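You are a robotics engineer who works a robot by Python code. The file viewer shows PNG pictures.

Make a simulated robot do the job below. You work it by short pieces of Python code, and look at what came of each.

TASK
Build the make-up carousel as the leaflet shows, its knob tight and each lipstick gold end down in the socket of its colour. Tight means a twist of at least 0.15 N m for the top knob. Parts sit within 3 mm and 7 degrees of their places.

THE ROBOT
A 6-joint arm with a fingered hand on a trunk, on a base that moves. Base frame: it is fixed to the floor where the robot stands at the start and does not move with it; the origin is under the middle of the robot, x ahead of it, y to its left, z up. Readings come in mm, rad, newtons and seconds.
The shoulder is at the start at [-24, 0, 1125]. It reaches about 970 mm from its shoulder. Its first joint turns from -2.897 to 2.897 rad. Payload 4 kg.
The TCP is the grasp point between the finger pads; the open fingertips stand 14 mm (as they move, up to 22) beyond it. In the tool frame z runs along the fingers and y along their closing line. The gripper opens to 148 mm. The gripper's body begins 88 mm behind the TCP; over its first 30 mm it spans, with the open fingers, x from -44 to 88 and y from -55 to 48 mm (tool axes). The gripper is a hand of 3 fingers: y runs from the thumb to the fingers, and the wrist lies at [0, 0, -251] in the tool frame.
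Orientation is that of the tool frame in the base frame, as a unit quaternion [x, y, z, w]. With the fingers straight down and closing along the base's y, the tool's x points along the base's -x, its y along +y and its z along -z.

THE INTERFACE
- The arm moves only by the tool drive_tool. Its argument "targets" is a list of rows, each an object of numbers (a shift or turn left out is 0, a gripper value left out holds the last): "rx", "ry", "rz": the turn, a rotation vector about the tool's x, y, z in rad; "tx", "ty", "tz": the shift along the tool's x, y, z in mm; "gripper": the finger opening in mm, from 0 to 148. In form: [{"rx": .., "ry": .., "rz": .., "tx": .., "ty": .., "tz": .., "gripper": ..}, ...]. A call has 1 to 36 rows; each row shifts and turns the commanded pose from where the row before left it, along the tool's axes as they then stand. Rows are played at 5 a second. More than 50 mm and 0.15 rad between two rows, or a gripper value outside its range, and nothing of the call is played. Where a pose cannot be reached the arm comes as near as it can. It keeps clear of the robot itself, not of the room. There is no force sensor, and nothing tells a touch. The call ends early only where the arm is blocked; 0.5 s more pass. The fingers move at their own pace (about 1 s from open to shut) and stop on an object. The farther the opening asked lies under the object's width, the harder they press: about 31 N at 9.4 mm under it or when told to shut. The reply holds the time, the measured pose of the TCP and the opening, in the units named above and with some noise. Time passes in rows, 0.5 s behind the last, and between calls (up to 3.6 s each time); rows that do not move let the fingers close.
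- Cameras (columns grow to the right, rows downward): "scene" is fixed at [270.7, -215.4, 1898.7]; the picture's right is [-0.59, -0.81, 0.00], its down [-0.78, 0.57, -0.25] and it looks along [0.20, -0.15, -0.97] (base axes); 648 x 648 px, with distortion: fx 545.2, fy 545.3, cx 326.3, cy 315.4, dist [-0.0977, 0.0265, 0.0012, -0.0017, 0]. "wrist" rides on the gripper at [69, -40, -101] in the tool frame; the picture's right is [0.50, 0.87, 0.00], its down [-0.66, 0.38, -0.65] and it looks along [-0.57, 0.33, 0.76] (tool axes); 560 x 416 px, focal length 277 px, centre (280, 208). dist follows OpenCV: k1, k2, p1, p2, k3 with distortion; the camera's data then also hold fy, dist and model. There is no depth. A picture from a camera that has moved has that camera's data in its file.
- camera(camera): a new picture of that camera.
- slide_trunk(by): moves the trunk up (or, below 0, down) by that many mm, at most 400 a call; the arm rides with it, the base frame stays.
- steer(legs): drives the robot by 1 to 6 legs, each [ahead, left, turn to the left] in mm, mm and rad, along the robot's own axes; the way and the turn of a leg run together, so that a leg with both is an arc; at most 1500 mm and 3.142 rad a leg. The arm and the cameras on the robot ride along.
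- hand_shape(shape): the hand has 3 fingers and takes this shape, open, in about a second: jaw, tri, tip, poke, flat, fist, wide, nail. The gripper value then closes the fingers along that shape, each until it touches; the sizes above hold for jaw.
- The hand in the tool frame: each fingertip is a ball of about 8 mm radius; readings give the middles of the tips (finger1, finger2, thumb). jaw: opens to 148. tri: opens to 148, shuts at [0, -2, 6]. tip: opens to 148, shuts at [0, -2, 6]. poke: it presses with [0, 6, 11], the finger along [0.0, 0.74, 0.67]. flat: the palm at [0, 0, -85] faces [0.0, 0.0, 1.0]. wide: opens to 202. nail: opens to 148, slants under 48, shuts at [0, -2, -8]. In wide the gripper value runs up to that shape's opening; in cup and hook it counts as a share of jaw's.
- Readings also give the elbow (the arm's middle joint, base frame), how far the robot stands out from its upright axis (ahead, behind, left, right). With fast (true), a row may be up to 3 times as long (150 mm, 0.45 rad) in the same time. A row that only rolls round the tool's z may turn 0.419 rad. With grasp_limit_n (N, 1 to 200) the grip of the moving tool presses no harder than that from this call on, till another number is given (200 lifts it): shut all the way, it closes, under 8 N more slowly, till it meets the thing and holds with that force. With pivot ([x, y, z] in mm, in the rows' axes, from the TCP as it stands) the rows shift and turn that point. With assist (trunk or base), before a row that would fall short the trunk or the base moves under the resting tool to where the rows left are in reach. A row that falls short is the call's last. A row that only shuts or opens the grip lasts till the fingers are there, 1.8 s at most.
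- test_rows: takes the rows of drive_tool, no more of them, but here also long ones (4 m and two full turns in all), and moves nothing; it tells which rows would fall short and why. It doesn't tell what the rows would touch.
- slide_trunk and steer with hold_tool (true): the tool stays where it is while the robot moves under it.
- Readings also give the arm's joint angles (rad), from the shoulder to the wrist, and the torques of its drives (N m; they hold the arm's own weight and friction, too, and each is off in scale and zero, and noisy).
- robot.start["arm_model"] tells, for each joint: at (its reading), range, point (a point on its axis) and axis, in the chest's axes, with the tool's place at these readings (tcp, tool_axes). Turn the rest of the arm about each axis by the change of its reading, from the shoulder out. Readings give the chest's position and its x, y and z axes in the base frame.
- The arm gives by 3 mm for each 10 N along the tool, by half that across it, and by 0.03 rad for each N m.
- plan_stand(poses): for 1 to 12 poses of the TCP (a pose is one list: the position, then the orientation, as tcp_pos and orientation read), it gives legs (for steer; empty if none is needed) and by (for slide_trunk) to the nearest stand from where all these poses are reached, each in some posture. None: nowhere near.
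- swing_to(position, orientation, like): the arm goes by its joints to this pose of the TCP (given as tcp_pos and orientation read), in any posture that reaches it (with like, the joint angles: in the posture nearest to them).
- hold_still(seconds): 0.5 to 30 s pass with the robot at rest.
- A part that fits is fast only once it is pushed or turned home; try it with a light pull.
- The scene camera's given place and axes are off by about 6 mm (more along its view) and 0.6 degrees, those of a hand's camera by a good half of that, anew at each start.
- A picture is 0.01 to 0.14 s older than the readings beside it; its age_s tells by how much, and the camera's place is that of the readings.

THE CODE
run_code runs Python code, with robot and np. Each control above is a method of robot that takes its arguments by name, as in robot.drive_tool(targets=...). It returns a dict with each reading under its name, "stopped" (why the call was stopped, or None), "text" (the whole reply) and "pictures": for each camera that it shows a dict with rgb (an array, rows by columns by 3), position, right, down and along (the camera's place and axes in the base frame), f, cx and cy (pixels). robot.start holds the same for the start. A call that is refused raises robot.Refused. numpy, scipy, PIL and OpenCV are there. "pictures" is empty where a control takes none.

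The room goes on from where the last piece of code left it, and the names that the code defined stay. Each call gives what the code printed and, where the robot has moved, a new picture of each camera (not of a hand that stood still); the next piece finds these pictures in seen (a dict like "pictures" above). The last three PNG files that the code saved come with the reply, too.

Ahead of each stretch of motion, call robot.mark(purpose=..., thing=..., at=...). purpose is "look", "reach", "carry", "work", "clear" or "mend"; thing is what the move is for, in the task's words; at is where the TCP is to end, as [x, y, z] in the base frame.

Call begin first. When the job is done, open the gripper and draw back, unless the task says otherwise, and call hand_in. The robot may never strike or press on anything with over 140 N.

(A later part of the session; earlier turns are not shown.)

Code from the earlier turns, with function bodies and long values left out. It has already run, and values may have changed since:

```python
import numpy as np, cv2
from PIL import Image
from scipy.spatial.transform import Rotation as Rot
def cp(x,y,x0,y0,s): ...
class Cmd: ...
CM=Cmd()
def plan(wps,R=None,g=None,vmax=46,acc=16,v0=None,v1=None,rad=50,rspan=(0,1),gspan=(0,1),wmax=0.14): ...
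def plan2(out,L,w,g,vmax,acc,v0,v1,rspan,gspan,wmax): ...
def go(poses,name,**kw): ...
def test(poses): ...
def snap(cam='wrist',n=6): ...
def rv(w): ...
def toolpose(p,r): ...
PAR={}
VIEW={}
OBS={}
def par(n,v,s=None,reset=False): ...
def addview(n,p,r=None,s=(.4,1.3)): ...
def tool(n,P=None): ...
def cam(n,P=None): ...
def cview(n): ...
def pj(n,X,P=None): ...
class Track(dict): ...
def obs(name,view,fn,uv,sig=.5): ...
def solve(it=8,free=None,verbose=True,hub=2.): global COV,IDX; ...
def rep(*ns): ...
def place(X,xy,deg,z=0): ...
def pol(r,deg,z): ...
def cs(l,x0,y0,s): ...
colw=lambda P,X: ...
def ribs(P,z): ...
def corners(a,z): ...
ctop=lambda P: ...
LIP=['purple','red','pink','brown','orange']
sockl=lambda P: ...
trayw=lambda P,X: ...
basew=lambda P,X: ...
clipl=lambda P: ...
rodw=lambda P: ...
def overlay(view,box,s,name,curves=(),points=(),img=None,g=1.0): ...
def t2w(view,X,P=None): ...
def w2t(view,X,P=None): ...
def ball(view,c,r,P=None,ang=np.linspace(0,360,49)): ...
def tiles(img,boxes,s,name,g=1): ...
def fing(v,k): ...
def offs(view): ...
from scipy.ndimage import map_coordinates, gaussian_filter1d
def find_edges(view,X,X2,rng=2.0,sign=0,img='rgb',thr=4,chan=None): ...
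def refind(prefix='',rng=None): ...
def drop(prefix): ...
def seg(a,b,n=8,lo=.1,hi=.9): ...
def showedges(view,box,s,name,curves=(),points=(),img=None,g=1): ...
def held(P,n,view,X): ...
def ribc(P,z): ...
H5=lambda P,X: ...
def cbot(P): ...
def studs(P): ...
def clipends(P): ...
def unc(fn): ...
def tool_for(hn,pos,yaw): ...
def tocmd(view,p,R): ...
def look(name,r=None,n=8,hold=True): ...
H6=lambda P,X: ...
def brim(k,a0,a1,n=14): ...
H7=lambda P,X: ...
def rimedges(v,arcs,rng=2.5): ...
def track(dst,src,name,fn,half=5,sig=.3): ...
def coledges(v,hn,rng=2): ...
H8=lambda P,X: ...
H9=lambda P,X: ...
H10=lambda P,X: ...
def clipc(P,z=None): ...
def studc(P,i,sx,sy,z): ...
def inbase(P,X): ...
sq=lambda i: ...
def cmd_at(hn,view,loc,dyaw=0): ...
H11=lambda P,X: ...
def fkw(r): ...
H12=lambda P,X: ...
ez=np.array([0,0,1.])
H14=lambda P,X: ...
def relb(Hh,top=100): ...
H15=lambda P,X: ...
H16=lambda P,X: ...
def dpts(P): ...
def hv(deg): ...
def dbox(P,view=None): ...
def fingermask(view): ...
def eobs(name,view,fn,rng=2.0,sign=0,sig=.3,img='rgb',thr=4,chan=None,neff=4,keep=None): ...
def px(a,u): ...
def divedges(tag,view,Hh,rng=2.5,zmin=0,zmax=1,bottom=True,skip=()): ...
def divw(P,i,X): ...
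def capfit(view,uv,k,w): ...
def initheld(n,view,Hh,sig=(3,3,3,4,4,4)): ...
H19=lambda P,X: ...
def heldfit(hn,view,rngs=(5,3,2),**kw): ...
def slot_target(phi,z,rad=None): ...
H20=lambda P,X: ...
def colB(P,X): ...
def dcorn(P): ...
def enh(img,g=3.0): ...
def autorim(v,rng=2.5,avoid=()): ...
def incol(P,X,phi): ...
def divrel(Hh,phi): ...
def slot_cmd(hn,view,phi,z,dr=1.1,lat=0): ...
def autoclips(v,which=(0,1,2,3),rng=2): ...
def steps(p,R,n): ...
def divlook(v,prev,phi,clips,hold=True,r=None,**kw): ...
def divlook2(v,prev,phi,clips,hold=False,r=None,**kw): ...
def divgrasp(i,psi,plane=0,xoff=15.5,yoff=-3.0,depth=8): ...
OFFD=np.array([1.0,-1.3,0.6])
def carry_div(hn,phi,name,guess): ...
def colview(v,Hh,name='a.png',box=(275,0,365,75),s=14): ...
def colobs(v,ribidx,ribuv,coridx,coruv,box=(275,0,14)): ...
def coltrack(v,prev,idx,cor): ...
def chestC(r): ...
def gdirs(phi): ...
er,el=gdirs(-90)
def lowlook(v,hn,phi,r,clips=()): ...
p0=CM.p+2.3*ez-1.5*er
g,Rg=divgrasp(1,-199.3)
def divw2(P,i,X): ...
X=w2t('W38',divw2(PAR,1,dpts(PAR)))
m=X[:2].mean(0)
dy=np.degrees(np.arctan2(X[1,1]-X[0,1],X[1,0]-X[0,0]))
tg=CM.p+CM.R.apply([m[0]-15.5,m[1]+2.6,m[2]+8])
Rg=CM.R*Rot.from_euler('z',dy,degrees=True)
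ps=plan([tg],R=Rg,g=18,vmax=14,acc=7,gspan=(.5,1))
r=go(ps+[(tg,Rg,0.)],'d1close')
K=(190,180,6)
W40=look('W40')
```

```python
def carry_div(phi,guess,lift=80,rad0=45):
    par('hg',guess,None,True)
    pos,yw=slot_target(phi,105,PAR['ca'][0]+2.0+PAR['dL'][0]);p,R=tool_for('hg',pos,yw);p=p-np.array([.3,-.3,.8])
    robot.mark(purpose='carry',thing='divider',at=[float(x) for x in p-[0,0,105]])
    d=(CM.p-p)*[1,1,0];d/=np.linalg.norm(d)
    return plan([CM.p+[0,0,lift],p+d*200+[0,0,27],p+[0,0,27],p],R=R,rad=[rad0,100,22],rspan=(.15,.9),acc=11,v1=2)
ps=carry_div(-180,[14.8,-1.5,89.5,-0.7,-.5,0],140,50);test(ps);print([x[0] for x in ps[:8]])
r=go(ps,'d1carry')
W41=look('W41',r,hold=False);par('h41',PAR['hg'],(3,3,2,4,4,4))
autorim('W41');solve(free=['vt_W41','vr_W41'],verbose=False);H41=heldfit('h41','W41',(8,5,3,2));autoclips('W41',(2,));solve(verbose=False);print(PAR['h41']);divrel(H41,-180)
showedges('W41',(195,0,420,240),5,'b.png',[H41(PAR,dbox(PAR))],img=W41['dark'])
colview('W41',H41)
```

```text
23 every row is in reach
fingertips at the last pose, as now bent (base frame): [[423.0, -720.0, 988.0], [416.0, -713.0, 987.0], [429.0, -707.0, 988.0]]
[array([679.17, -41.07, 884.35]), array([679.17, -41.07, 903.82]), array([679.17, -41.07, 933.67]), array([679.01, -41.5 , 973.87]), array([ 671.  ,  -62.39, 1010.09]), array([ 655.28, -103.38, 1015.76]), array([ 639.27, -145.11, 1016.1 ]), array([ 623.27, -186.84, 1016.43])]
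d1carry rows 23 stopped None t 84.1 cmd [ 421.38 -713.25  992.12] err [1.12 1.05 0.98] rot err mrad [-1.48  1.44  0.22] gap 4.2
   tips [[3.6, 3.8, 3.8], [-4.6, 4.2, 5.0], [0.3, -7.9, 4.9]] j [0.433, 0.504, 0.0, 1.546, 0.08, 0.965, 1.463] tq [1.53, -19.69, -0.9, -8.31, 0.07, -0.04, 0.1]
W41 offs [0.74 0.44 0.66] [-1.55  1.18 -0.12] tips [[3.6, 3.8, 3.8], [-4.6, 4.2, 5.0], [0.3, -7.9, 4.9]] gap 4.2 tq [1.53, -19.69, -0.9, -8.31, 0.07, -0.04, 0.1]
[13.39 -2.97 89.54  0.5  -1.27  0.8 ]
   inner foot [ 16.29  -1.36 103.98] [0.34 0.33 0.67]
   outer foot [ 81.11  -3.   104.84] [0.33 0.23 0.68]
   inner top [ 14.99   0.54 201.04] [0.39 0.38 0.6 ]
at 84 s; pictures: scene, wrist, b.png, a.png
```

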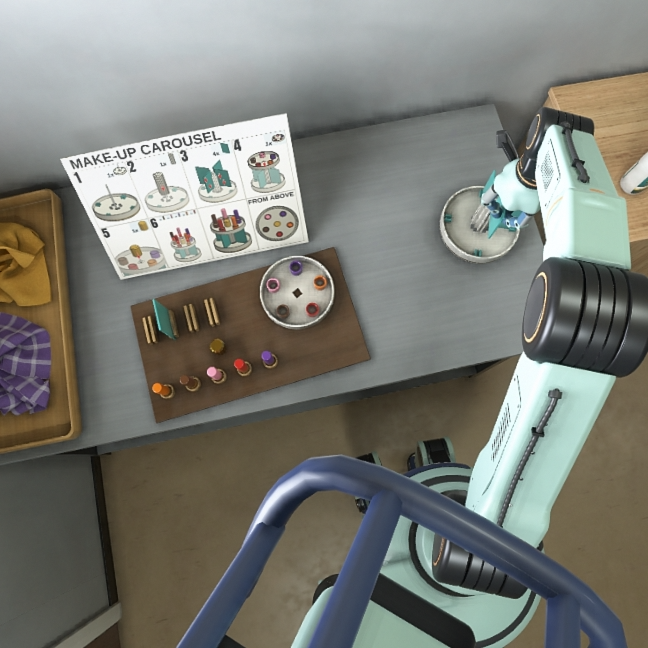

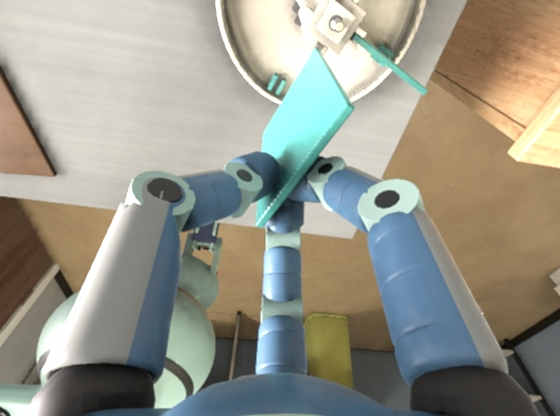

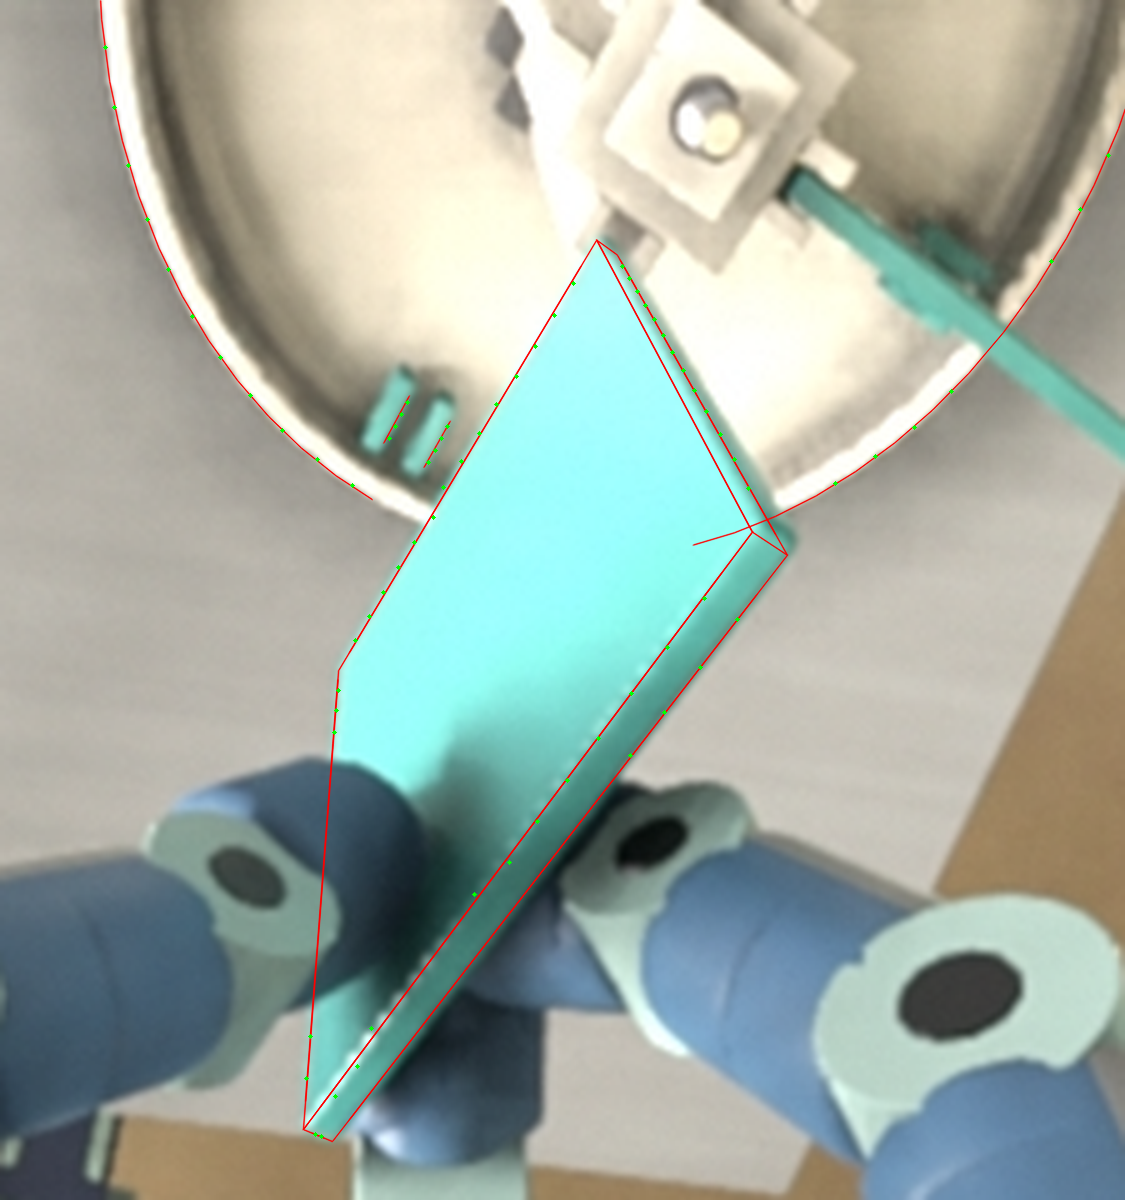

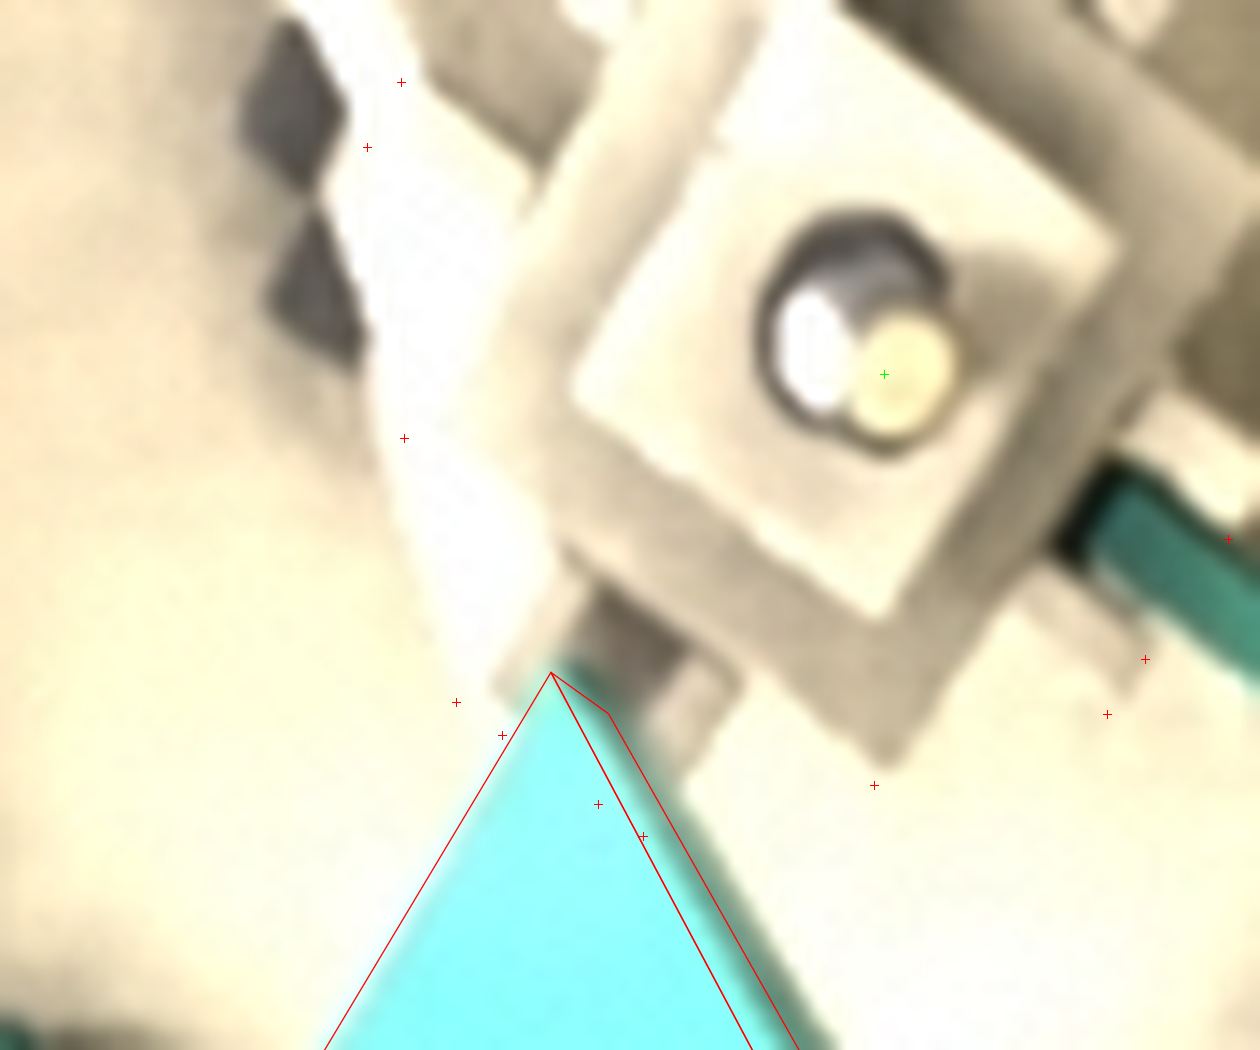

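```python
_fe=find_edges
def find_edges(view,X,X2,rng=2.0,sign=0,img='rgb',thr=4,chan=None):
    if not (isinstance(chan,list) and chan==[-1,.7,.3] and sign!=0): return _fe(view,X,X2,rng,sign,img,thr,chan)
    im=VIEW[view]['p'][img].astype(float); u=pj(view,X);t=pj(view,X2)-u;t/=np.linalg.norm(t,axis=1)[:,None]+1e-12;n=np.c_[-t[:,1],t[:,0]]
    d=np.arange(-rng-3,rng+3.001,.1); pr=0; no=-sign*n   # outward
    for o in (-.7,0,.7):
        Q=u[:,None]+d[None,:,None]*no[:,None]+o*t[:,None]
        pr=pr+np.stack([map_coordinates(im[...,c],[Q[...,1],Q[...,0]],order=3,mode='nearest') for c in range(3)],-1)/3
    G=np.linalg.norm(gaussian_filter1d(pr,4,axis=1,order=1,mode='nearest')*10,axis=2)/1.73
    tl=(pr[...,1]-pr[...,0])/(pr[...,1]+20);e=u.copy();ok=np.zeros(len(u),bool)
    for k in range(len(u)):
        g=G[k];c=[i for i in range(30,len(d)-30) if g[i]>=g[i-1] and g[i]>g[i+1] and g[i]>max(thr,.25*g[30:-30].max()) and tl[k,i-12]>.09 and tl[k,i+25]<.09 and tl[k,i-12]-tl[k,i+12]>.04]
        if c: i=c[-1];e[k]=u[k]+d[i]*no[k];ok[k]=True
    return e,n,ok
H41=heldfit('h41','W41',(4,3,2))
colobs('W41',[13,14,12],[(1150,648),(1232,535),(1125,702)],[3],[(887,772)])
OBS.pop('W41 colobs')
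def pegc(P): return corners(P['cpg'][0],P['cH'][0]+P['chp'][0])
drop('W32 coltrk');drop('W33 coltrk')
a_=lambda P:P['ca'][0]
obs('W41 colobs','W41',lambda P:colB(P,np.r_[corners(a_(P),P['cH'][0])[[0]],[[-a_(P),P['cw'][0]-P['crt'][0],P['cH'][0]],[-a_(P),-P['cw'][0]+P['crt'][0],P['cH'][0]],[-a_(P),-P['cw'][0]-P['crt'][0],P['cH'][0]]],pegc(P)[[0,1,3]],ribc(P,P['cH'][0])[[3]]]),cs([(887,775),(600,580),(692,642),(748,680),(878,622),(570,400),(1122,243),(490,692)],275,0,14),.45)
obs('W41 rod','W41',lambda P:rodw(P)[1],cp(897,372,275,0,14),.4)
solve(verbose=False);rep('colb','dL','dT','h41','cpg');divrel(H41,-180)
showedges('W41',(195,0,420,240),5,'b.png',[H41(PAR,dbox(PAR))],img=W41['dark'])
colview('W41',H41)
```

```text
colb [ 0.15  0.31  0.07  0.22 -0.16] +- [0.33 0.34 0.32 0.32 0.45]
dL [32.45] +- [0.08]
dT [1.55] +- [0.01]
h41 [14.3  -3.23 88.24  0.39 -1.48  1.16] +- [0.21 0.14 0.38 0.09 0.15 0.14]
cpg [7.71] +- [0.05]
   inner foot [ 15.69  -1.65 105.38] [0.21 0.25 0.67]
   outer foot [ 80.34  -3.54 106.46] [0.27 0.21 0.67]
   inner top [ 14.1    0.02 202.32] [0.21 0.26 0.59]
at 84 s; pictures: b.png, a.png
```

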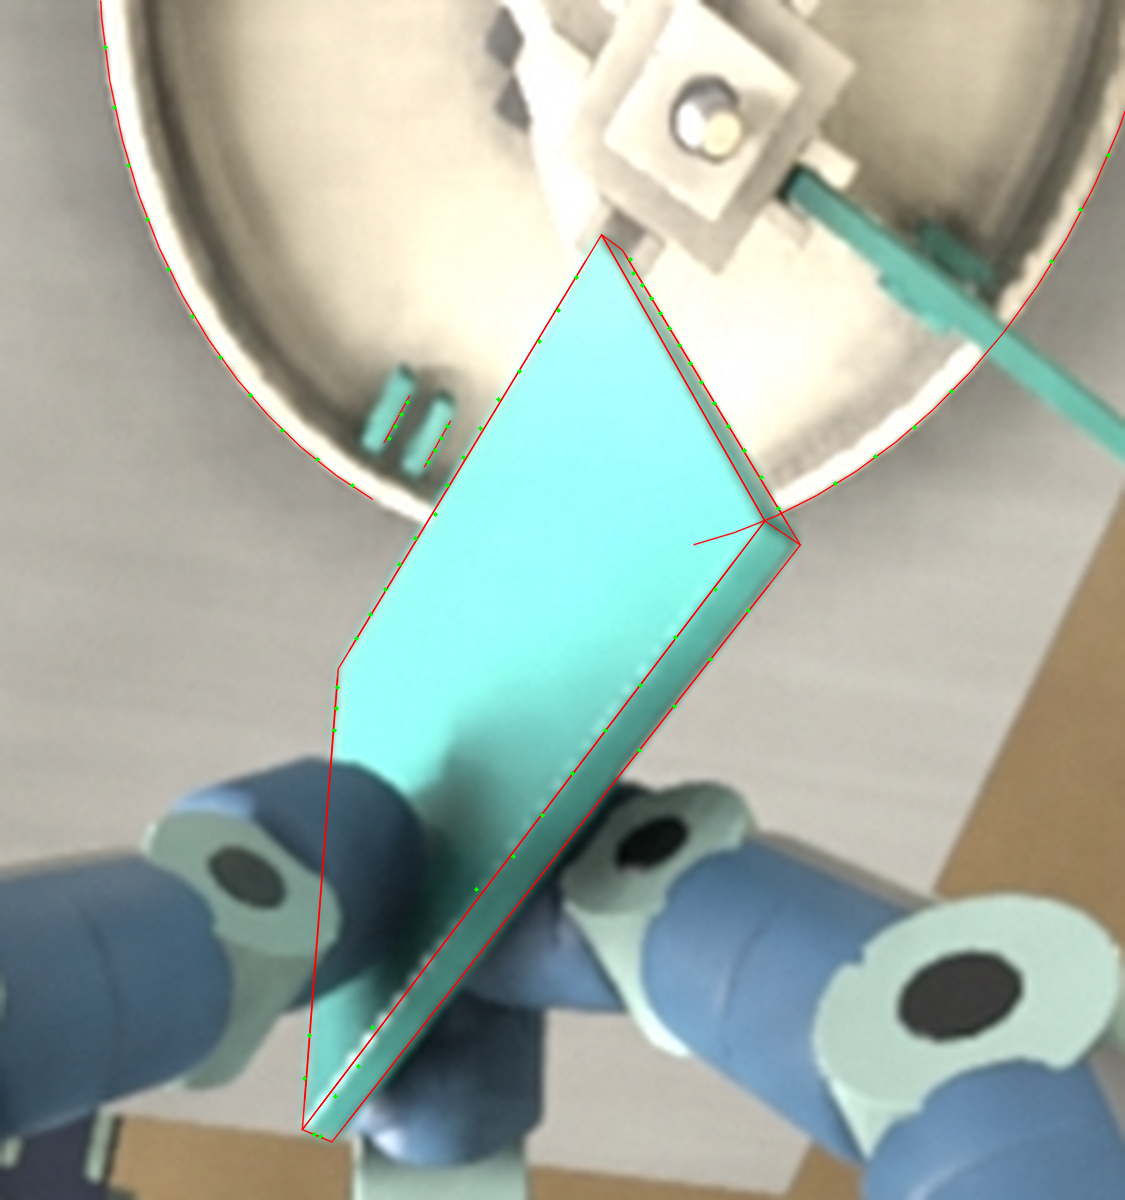

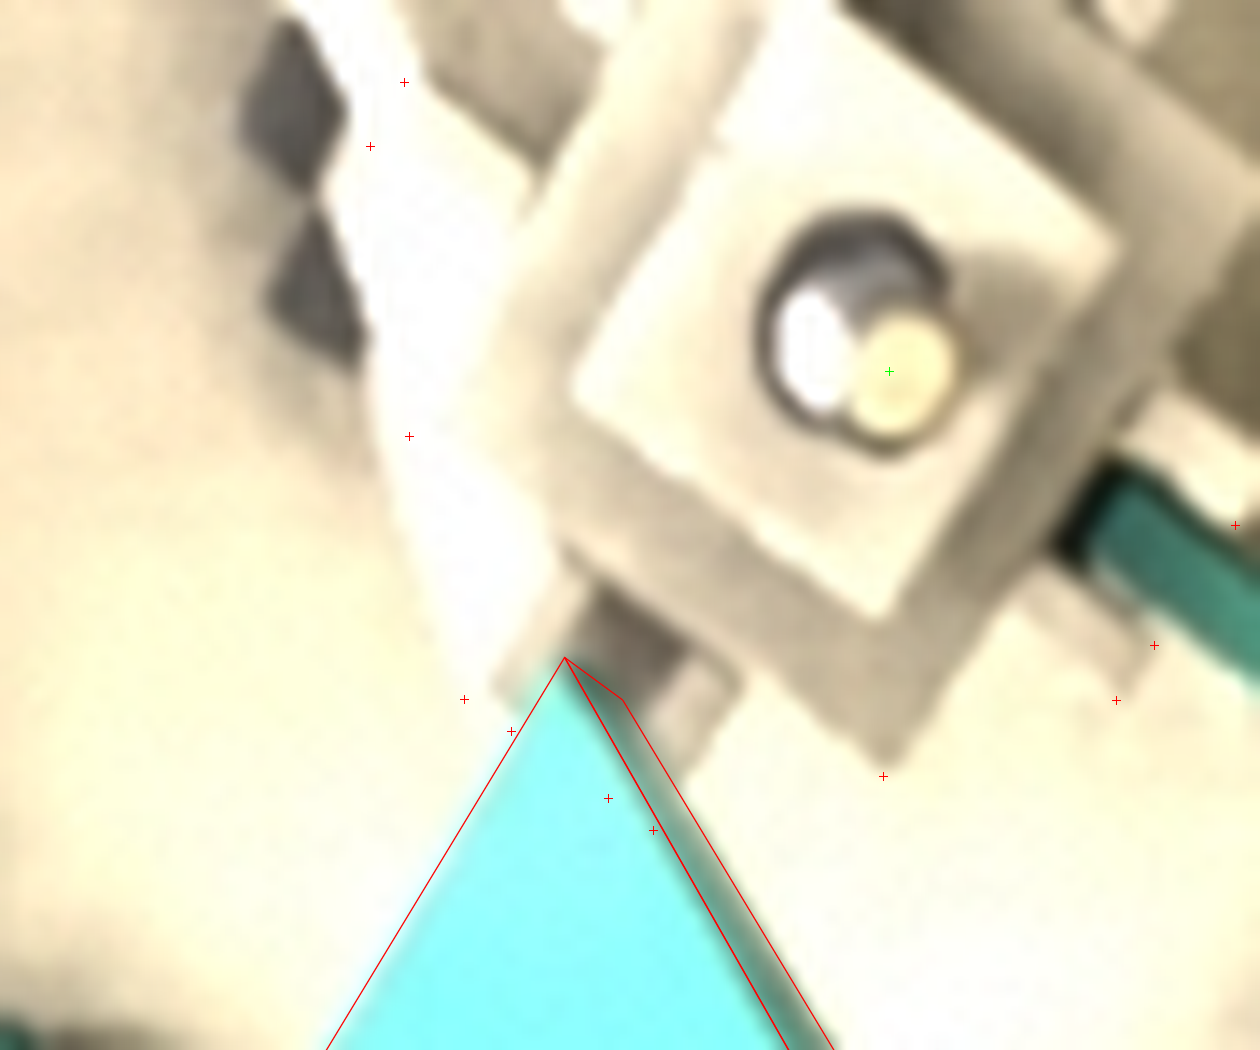

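```python
def damped(p,R,k=.8):
    q=CM.p+(p-CM.p)*[k,k,1];return q,CM.R*Rot.from_rotvec((CM.R.inv()*R).as_rotvec()*(k+1)/2)
p,R=damped(*slot_cmd('h41','W41',-180,102.3,1.8));print(p-CM.p,(R*CM.R.inv()).as_rotvec())
r=go(steps(p,R,2),'d1align')
W42,H42=divlook('W42','W41',-180,(2,),hold=False,r=r)
track('W42','W41','W42 coltrk',lambda P:colB(P,np.r_[corners(P['ca'][0],P['cH'][0])[[0]],pegc(P)[[0,1,3]]]),half=4,sig=.35)
solve(verbose=False);print(PAR['h42']);divrel(H42,-180)
colview('W42',H42)
```

```text
[-1.01 -0.75 -3.82] [-0.02  0.    0.03]
d1align rows 2 stopped None t 84.8 cmd [ 420.37 -714.    988.31] err [ 2.13  0.2  -0.11] rot err mrad [-1.47 -3.17 -4.65] gap 4.2
   tips [[3.6, 3.8, 3.8], [-4.6, 4.2, 5.0], [0.3, -7.9, 4.9]] j [0.431, 0.499, 0.0, 1.569, 0.07, 0.927, 1.449] tq [1.52, -21.05, -0.7, -8.19, 0.09, -0.06, 0.07]
W42 offs [ 1.92 -0.07 -0.63] [-0.91 -3.64 -4.04] tips [[3.6, 3.8, 3.8], [-4.6, 4.2, 5.0], [0.3, -7.9, 4.9]] gap 4.2 tq [1.52, -21.05, -0.7, -8.19, 0.09, -0.06, 0.07]
[14.24 -3.2  88.46  0.46 -1.48  1.14]
   inner foot [ 13.91  -0.34 101.42] [0.22 0.26 0.67]
   outer foot [ 78.49  -0.81 101.37] [0.27 0.21 0.66]
   inner top [ 13.98   0.33 198.42] [0.22 0.28 0.58]
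at 85 s; pictures: scene, wrist, a.png
```

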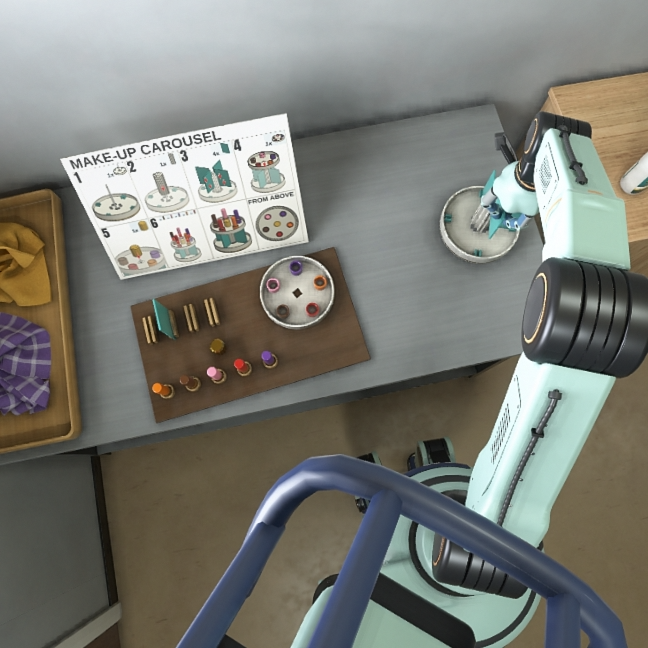

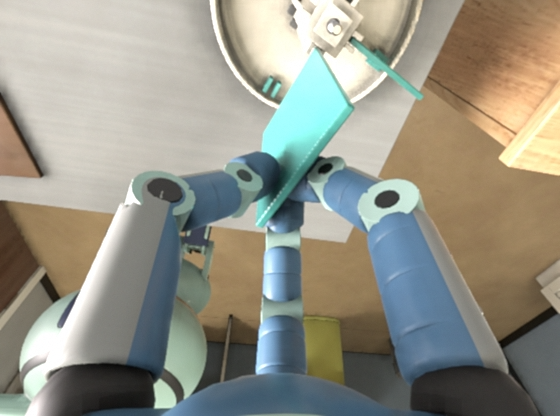

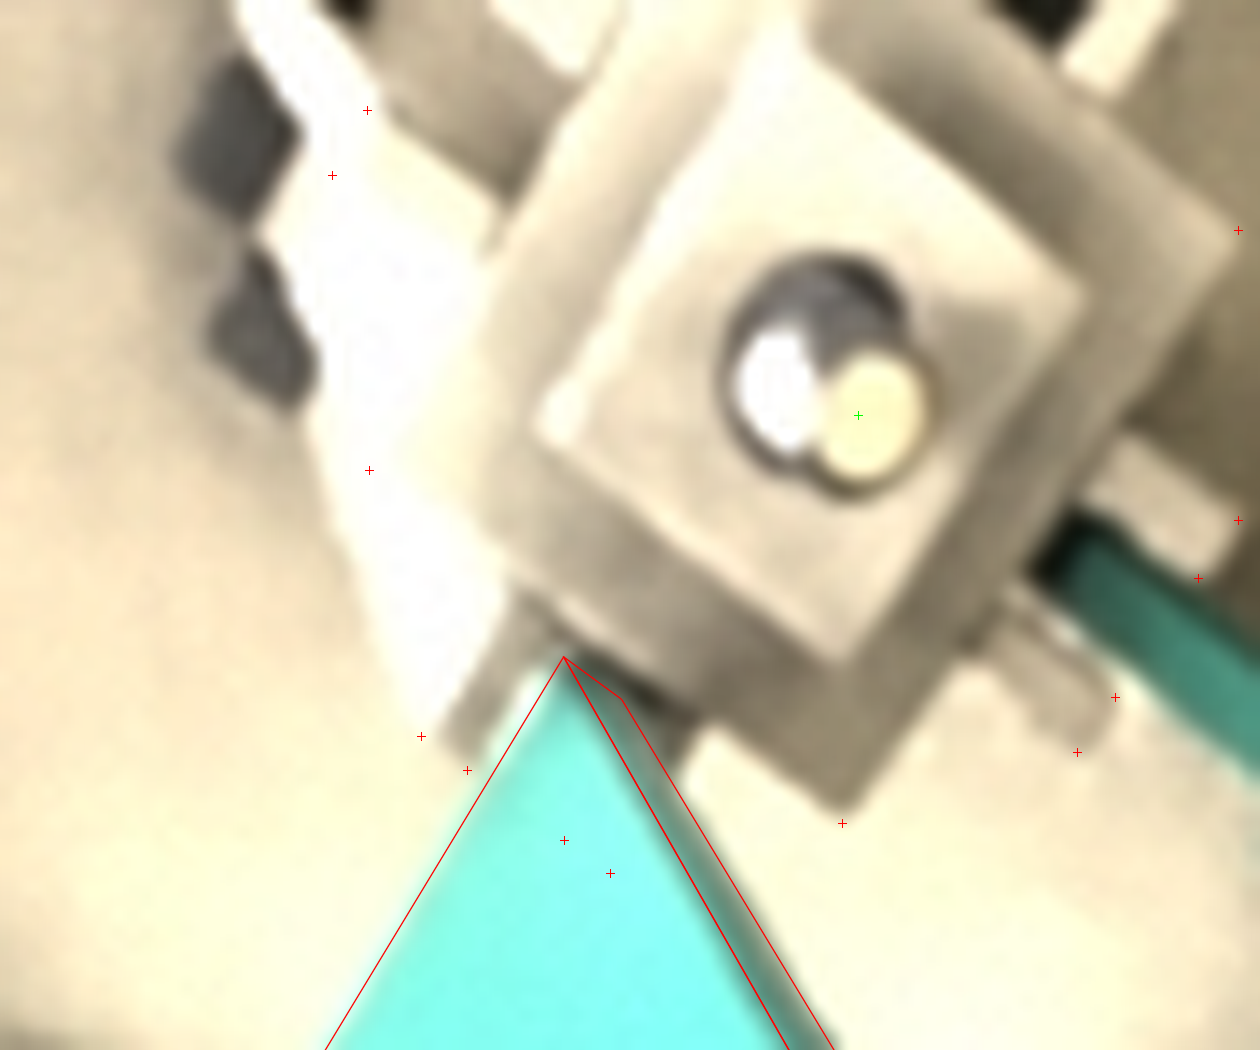

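```python
er,el=gdirs(-180)
p0=CM.p+0.35*el+0.6*er;R=Rot.from_rotvec(0.005*ez+0.004*er)*CM.R
r=go([(p0-0.3*el-z*ez,R,None) for z in (0,2,4.5,7.5)],'d1start')
W43,H43=divlook('W43','W42',-180,(2,),hold=False,r=r)
solve(verbose=False);print(PAR['h43']);divrel(H43,-180)
colview('W43',H43)
```

```text
d1start rows 4 stopped None t 85.9 cmd [ 419.91 -713.61  980.81] err [ 0.09 -0.99  0.69] rot err mrad [ 0.56 -7.78 -0.72] gap 4.2
   tips [[3.6, 3.8, 3.8], [-4.6, 4.2, 5.0], [0.3, -7.9, 4.9]] j [0.431, 0.508, 0.0, 1.576, 0.072, 0.911, 1.436] tq [1.86, -20.27, -0.58, -7.92, 0.13, -0.07, 0.06]
W43 offs [ 0.68 -1.33  0.78] [ 0.65 -7.12  0.18] tips [[3.6, 3.8, 3.8], [-4.6, 4.2, 5.0], [0.3, -7.9, 4.9]] gap 4.2 tq [1.86, -20.27, -0.58, -7.92, 0.13, -0.07, 0.06]
[14.38 -3.34 88.4   0.53 -1.41  1.08]
   inner foot [13.75  0.09 94.73] [0.31 0.31 0.67]
   outer foot [78.33  0.32 94.53] [0.32 0.23 0.67]
   inner top [ 14.04   0.97 191.78] [0.34 0.36 0.59]
at 86 s; pictures: scene, wrist, a.png
```

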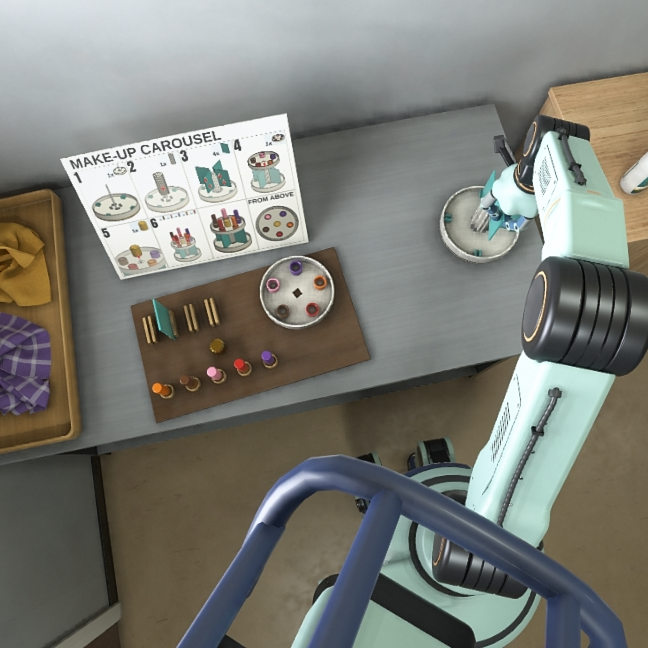

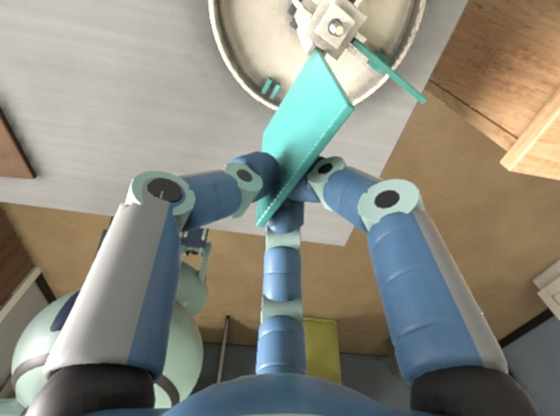

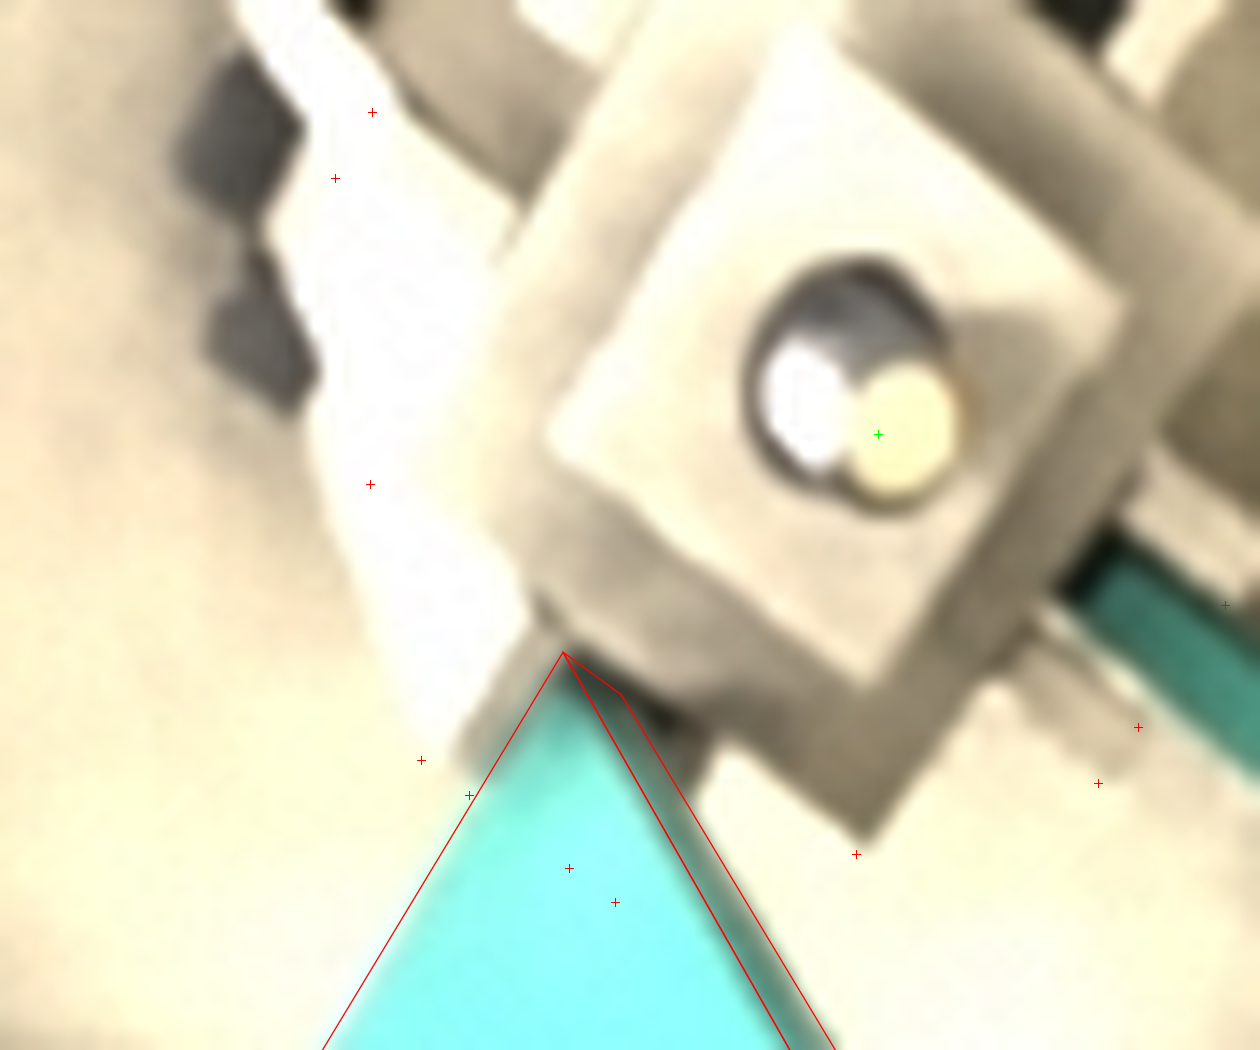

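```python
p,R=slot_cmd('h43','W43',-180,11,1.3);p,R=damped(p,R,.7);print(p-CM.p,(R*CM.R.inv()).as_rotvec())
ps=plan([p],R=R,vmax=20,acc=6)
r=go(ps,'d1slide')
H44=lowlook('W44','h43',-180,r)
```

```text
[  0.5    0.54 -83.55] [-0.    0.01 -0.  ]
d1slide rows 7 stopped None t 87.9 cmd [ 420.42 -713.07  897.25] err [ 1.48 -0.83 -0.05] rot err mrad [ 4.82 -2.32  2.02] gap 4.2
   tips [[3.6, 3.8, 3.8], [-4.6, 4.2, 5.0], [0.3, -7.9, 4.9]] j [0.417, 0.641, 0.0, 1.611, 0.065, 0.749, 1.447] tq [1.5, -21.43, -0.81, -6.94, 0.09, 0.03, 0.07]
W44 offs [ 1.34 -0.57 -0.33] [ 4.44 -1.62  2.03] tips [[3.6, 3.8, 3.8], [-4.6, 4.2, 5.0], [0.3, -7.9, 4.9]] gap 4.2 tq [1.5, -21.43, -0.81, -6.94, 0.09, 0.03, 0.07]
[14.43 -3.27 88.41  0.58 -1.41  1.09]
   inner foot [14.63  0.14 10.19] [0.42 0.38 0.57]
   outer foot [79.3   0.47 10.58] [0.31 0.23 0.6 ]
   inner top [ 14.14   0.27 107.24] [0.41 0.31 0.48]
at 88 s; pictures: scene, wrist, b.png
```

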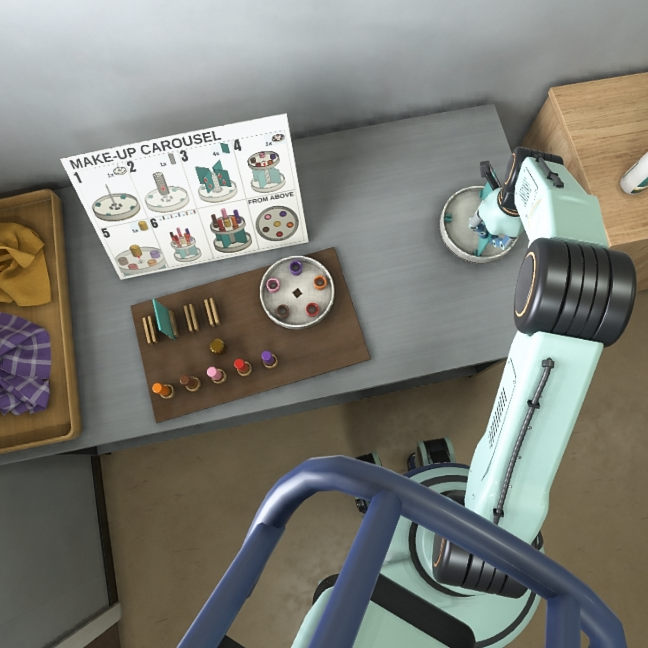

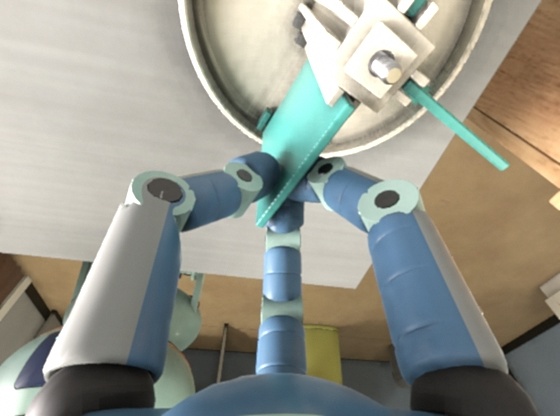

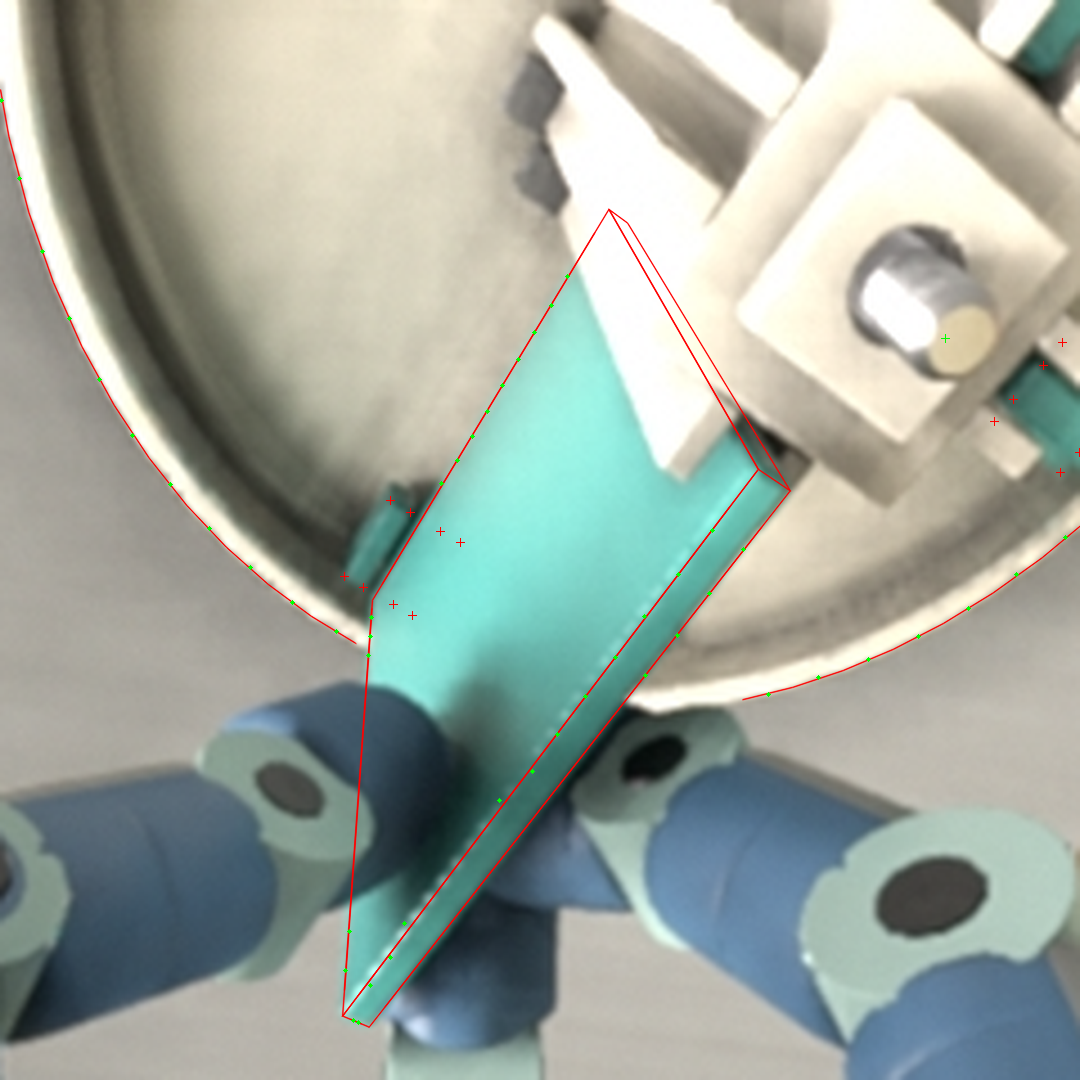

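```python
p0=CM.p-0.3*el-0.4*er
r=go([(p0-z*ez,CM.R,None) for z in (1.5,5,8.5,11,12)],'d1seat')
H45=lowlook('W45','h43',-180,r)
```

```text
d1seat rows 5 stopped None t 88.9 cmd [ 420.91 -713.15  885.25] err [-0.61 -0.75  1.55] rot err mrad [ 5.55 -0.44  3.86] gap 4.2
   tips [[3.6, 3.8, 3.8], [-4.6, 4.2, 5.0], [0.3, -7.9, 4.9]] j [0.415, 0.66, 0.0, 1.613, 0.066, 0.73, 1.445] tq [1.5, -20.26, -0.75, -7.35, 0.15, -0.25, 0.08]
W45 offs [-0.27 -0.69  0.95] [5.14 0.38 2.97] tips [[3.6, 3.8, 3.8], [-4.6, 4.2, 5.0], [0.3, -7.9, 4.9]] gap 4.2 tq [1.5, -20.26, -0.75, -7.35, 0.15, -0.25, 0.08]
[14.41 -3.45 88.35  0.73 -1.3   1.2 ]
   inner foot [15.42  0.09 -0.65] [0.44 0.4  0.55]
   outer foot [80.08  0.4  -0.27] [0.31 0.23 0.59]
   inner top [14.93  0.51 96.46] [0.41 0.3  0.47]
at 89 s; pictures: scene, wrist, b.png
```

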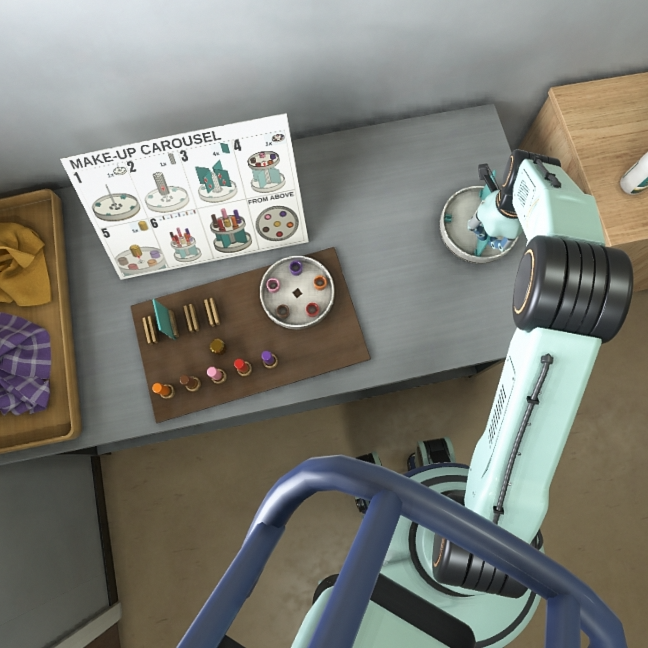

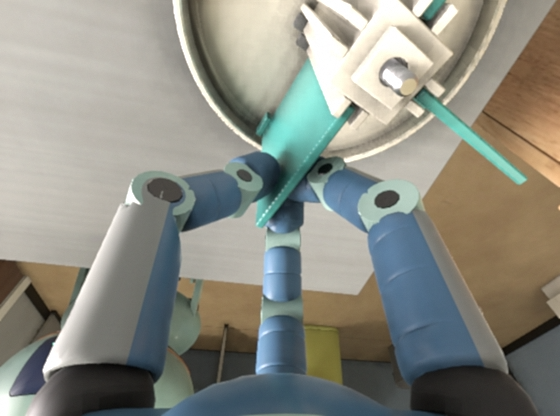

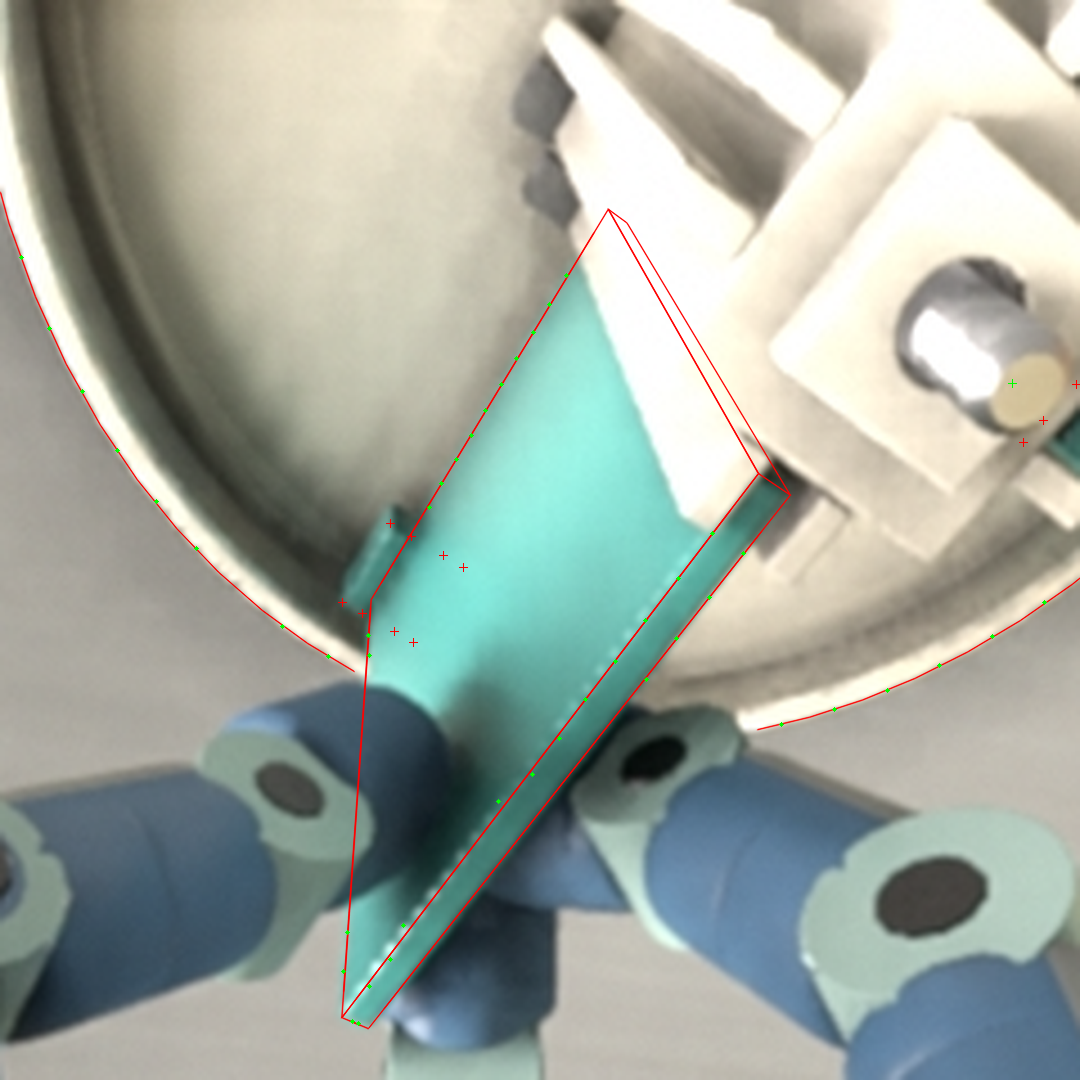

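```python
p0=CM.p+1.6*ez-1.2*er
r=go([(p0,CM.R,None),(p0-0.6*ez,CM.R,None)],'d1in')
robot.mark(purpose='clear',thing='divider',at=[float(p0[0]),float(p0[1]),930])
r=go([(CM.p,CM.R,22.)],'d1open')
W46=look('W46',r,hold=False)
par('rtip',[0,0],.5)
rodw=lambda P:basew(P,[[0,0,0],[P['rtip'][0],P['rtip'][1],P['rod'][0]]])
for v,uv,s in (('W27',(1020,335),5),('W28',(1090,400),5),('W35',(941,342),4.5),('W36',(1000,387),4.5),('W44',(963,340),4.5),('W45',(1029,391),4.5)):
    obs(v+' rod',v,lambda P:rodw(P)[1],cp(*uv,180,0,s),.5)
solve(verbose=False);rep('rtip','rod','mt','mr','base','bzf')
g,Rg=divgrasp(2,-79.2,plane=-60);print(g, Rg.inv().apply(divw(PAR,2,dpts(PAR))-g))
```

```text
d1in rows 2 stopped None t 89.4 cmd [ 421.76 -714.    886.25] err [ 0.94 -1.7   0.25] rot err mrad [ 5.55 -0.44  3.86] gap 4.2
   tips [[3.6, 3.8, 3.8], [-4.6, 4.2, 5.0], [0.3, -7.9, 4.9]] j [0.415, 0.66, 0.0, 1.609, 0.066, 0.733, 1.447] tq [1.6, -21.44, -0.57, -7.7, 0.09, 0.06, 0.11]
d1open rows 1 stopped None t 90.4 cmd [ 421.76 -714.    886.25] err [ 0.94 -1.6   0.35] rot err mrad [ 5.55 -0.44  3.86] gap 23.1
   tips [[14.5, 9.2, 6.0], [-14.9, 8.7, 6.2], [-0.1, -19.9, 5.7]] j [0.415, 0.66, 0.0, 1.609, 0.066, 0.733, 1.447] tq [1.54, -21.59, -0.61, -7.24, 0.14, 0.01, 0.07]
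W46 offs [ 0.49 -1.39  0.3 ] [5.42 0.32 3.22] tips [[14.5, 9.2, 6.0], [-14.9, 8.7, 6.2], [-0.1, -19.9, 5.7]] gap 23.1 tq [1.54, -21.59, -0.61, -7.24, 0.14, 0.01, 0.07]
rtip [ 0.11 -0.24] +- [0.09 0.08]
rod [114.58] +- [0.34]
mt [-1.62  0.05  1.4 ] +- [0.13 0.12 0.41]
mr [ 1.79 -5.14 -5.79] +- [0.52 0.49 0.58]
base [ 467.74 -756.4   -45.26] +- [0.11 0.1  0.05]
bzf [798.68] +- [0.52]
[694.41 -93.99 875.88] [[ -5.76  16.2   -8.  ]
 [ 26.46 -40.05  -8.  ]
 [ 24.66 -41.08  89.14]
 [ -7.57  15.17  89.14]]
at 90 s; pictures: scene, wrist
```

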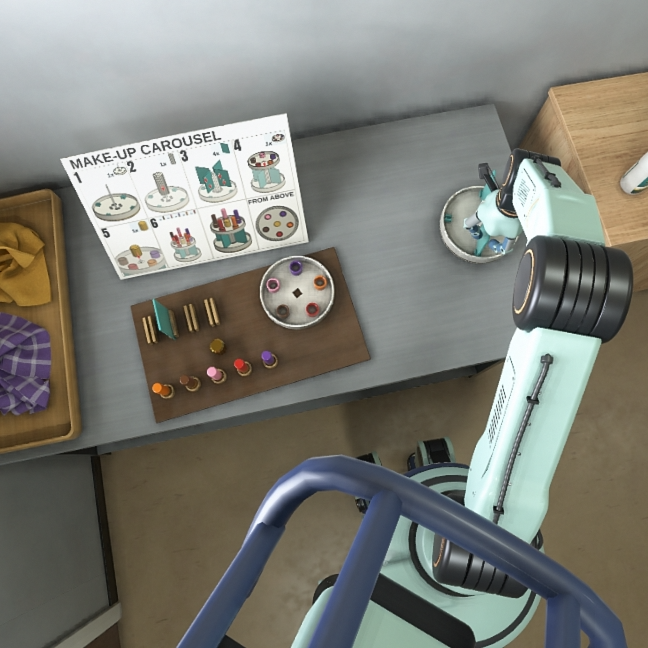

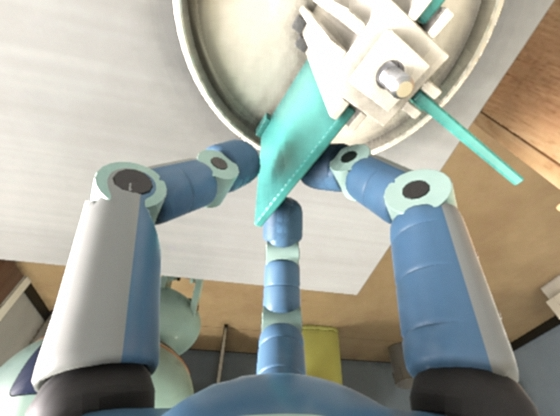

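```python
robot.mark(purpose='reach',thing='divider',at=[float(x) for x in g])
OFFD=np.array([1.0,-0.6,0.2])
ps=plan([CM.p+[0,0,75],g-OFFD+[0,0,75],g-OFFD],R=Rg,g=28,rad=[42,42],rspan=(.07,.88),gspan=(.15,.3),acc=12,v1=2,wmax=.145)
test(ps)
r=go(ps,'pred2')
W47=look('W47',r,hold=False)
for g_ in (4,2.5):
    divedges('W47 e2','W47',lambda P,X:divw(P,2,X),g_,bottom=False);solve(verbose=False)
X=w2t('W47',divw(PAR,2,dpts(PAR)));print(place(X,(0,0),60))
showedges('W47',(170,20,360,250),5,'a.png',[divw(PAR,2,dbox(PAR))])
```

```text
25 every row is in reach
fingertips at the last pose, as now bent (base frame): [[701.0, -78.0, 870.0], [706.0, -107.0, 870.0], [675.0, -98.0, 870.0]]
pred2 rows 25 stopped None t 95.9 cmd [693.41 -93.39 875.68] err [1.59 0.59 0.02] rot err mrad [-0.27  2.82 -1.54] gap 27.4
   tips [[19.3, 11.7, 5.8], [-18.9, 11.0, 6.2], [0.0, -22.3, 6.2]] j [-0.735, 1.03, 0.0, 0.92, -0.099, 1.096, 0.166] tq [-1.22, -26.42, -0.67, -8.28, 0.18, 0.0, 0.07]
W47 offs [ 2.16  0.49 -0.67] [-0.33  2.16 -1.39] tips [[19.3, 11.7, 5.8], [-18.9, 11.0, 6.2], [0.0, -22.3, 6.2]] gap 27.4 tq [-1.22, -26.42, -0.67, -8.28, 0.18, 0.0, 0.07]
[[-16.03   1.93  -8.24]
 [ 48.77   1.43  -8.13]
 [ 48.59  -1.37  88.99]
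 [-16.21  -0.87  88.88]]
at 96 s; pictures: scene, wrist, a.png
```

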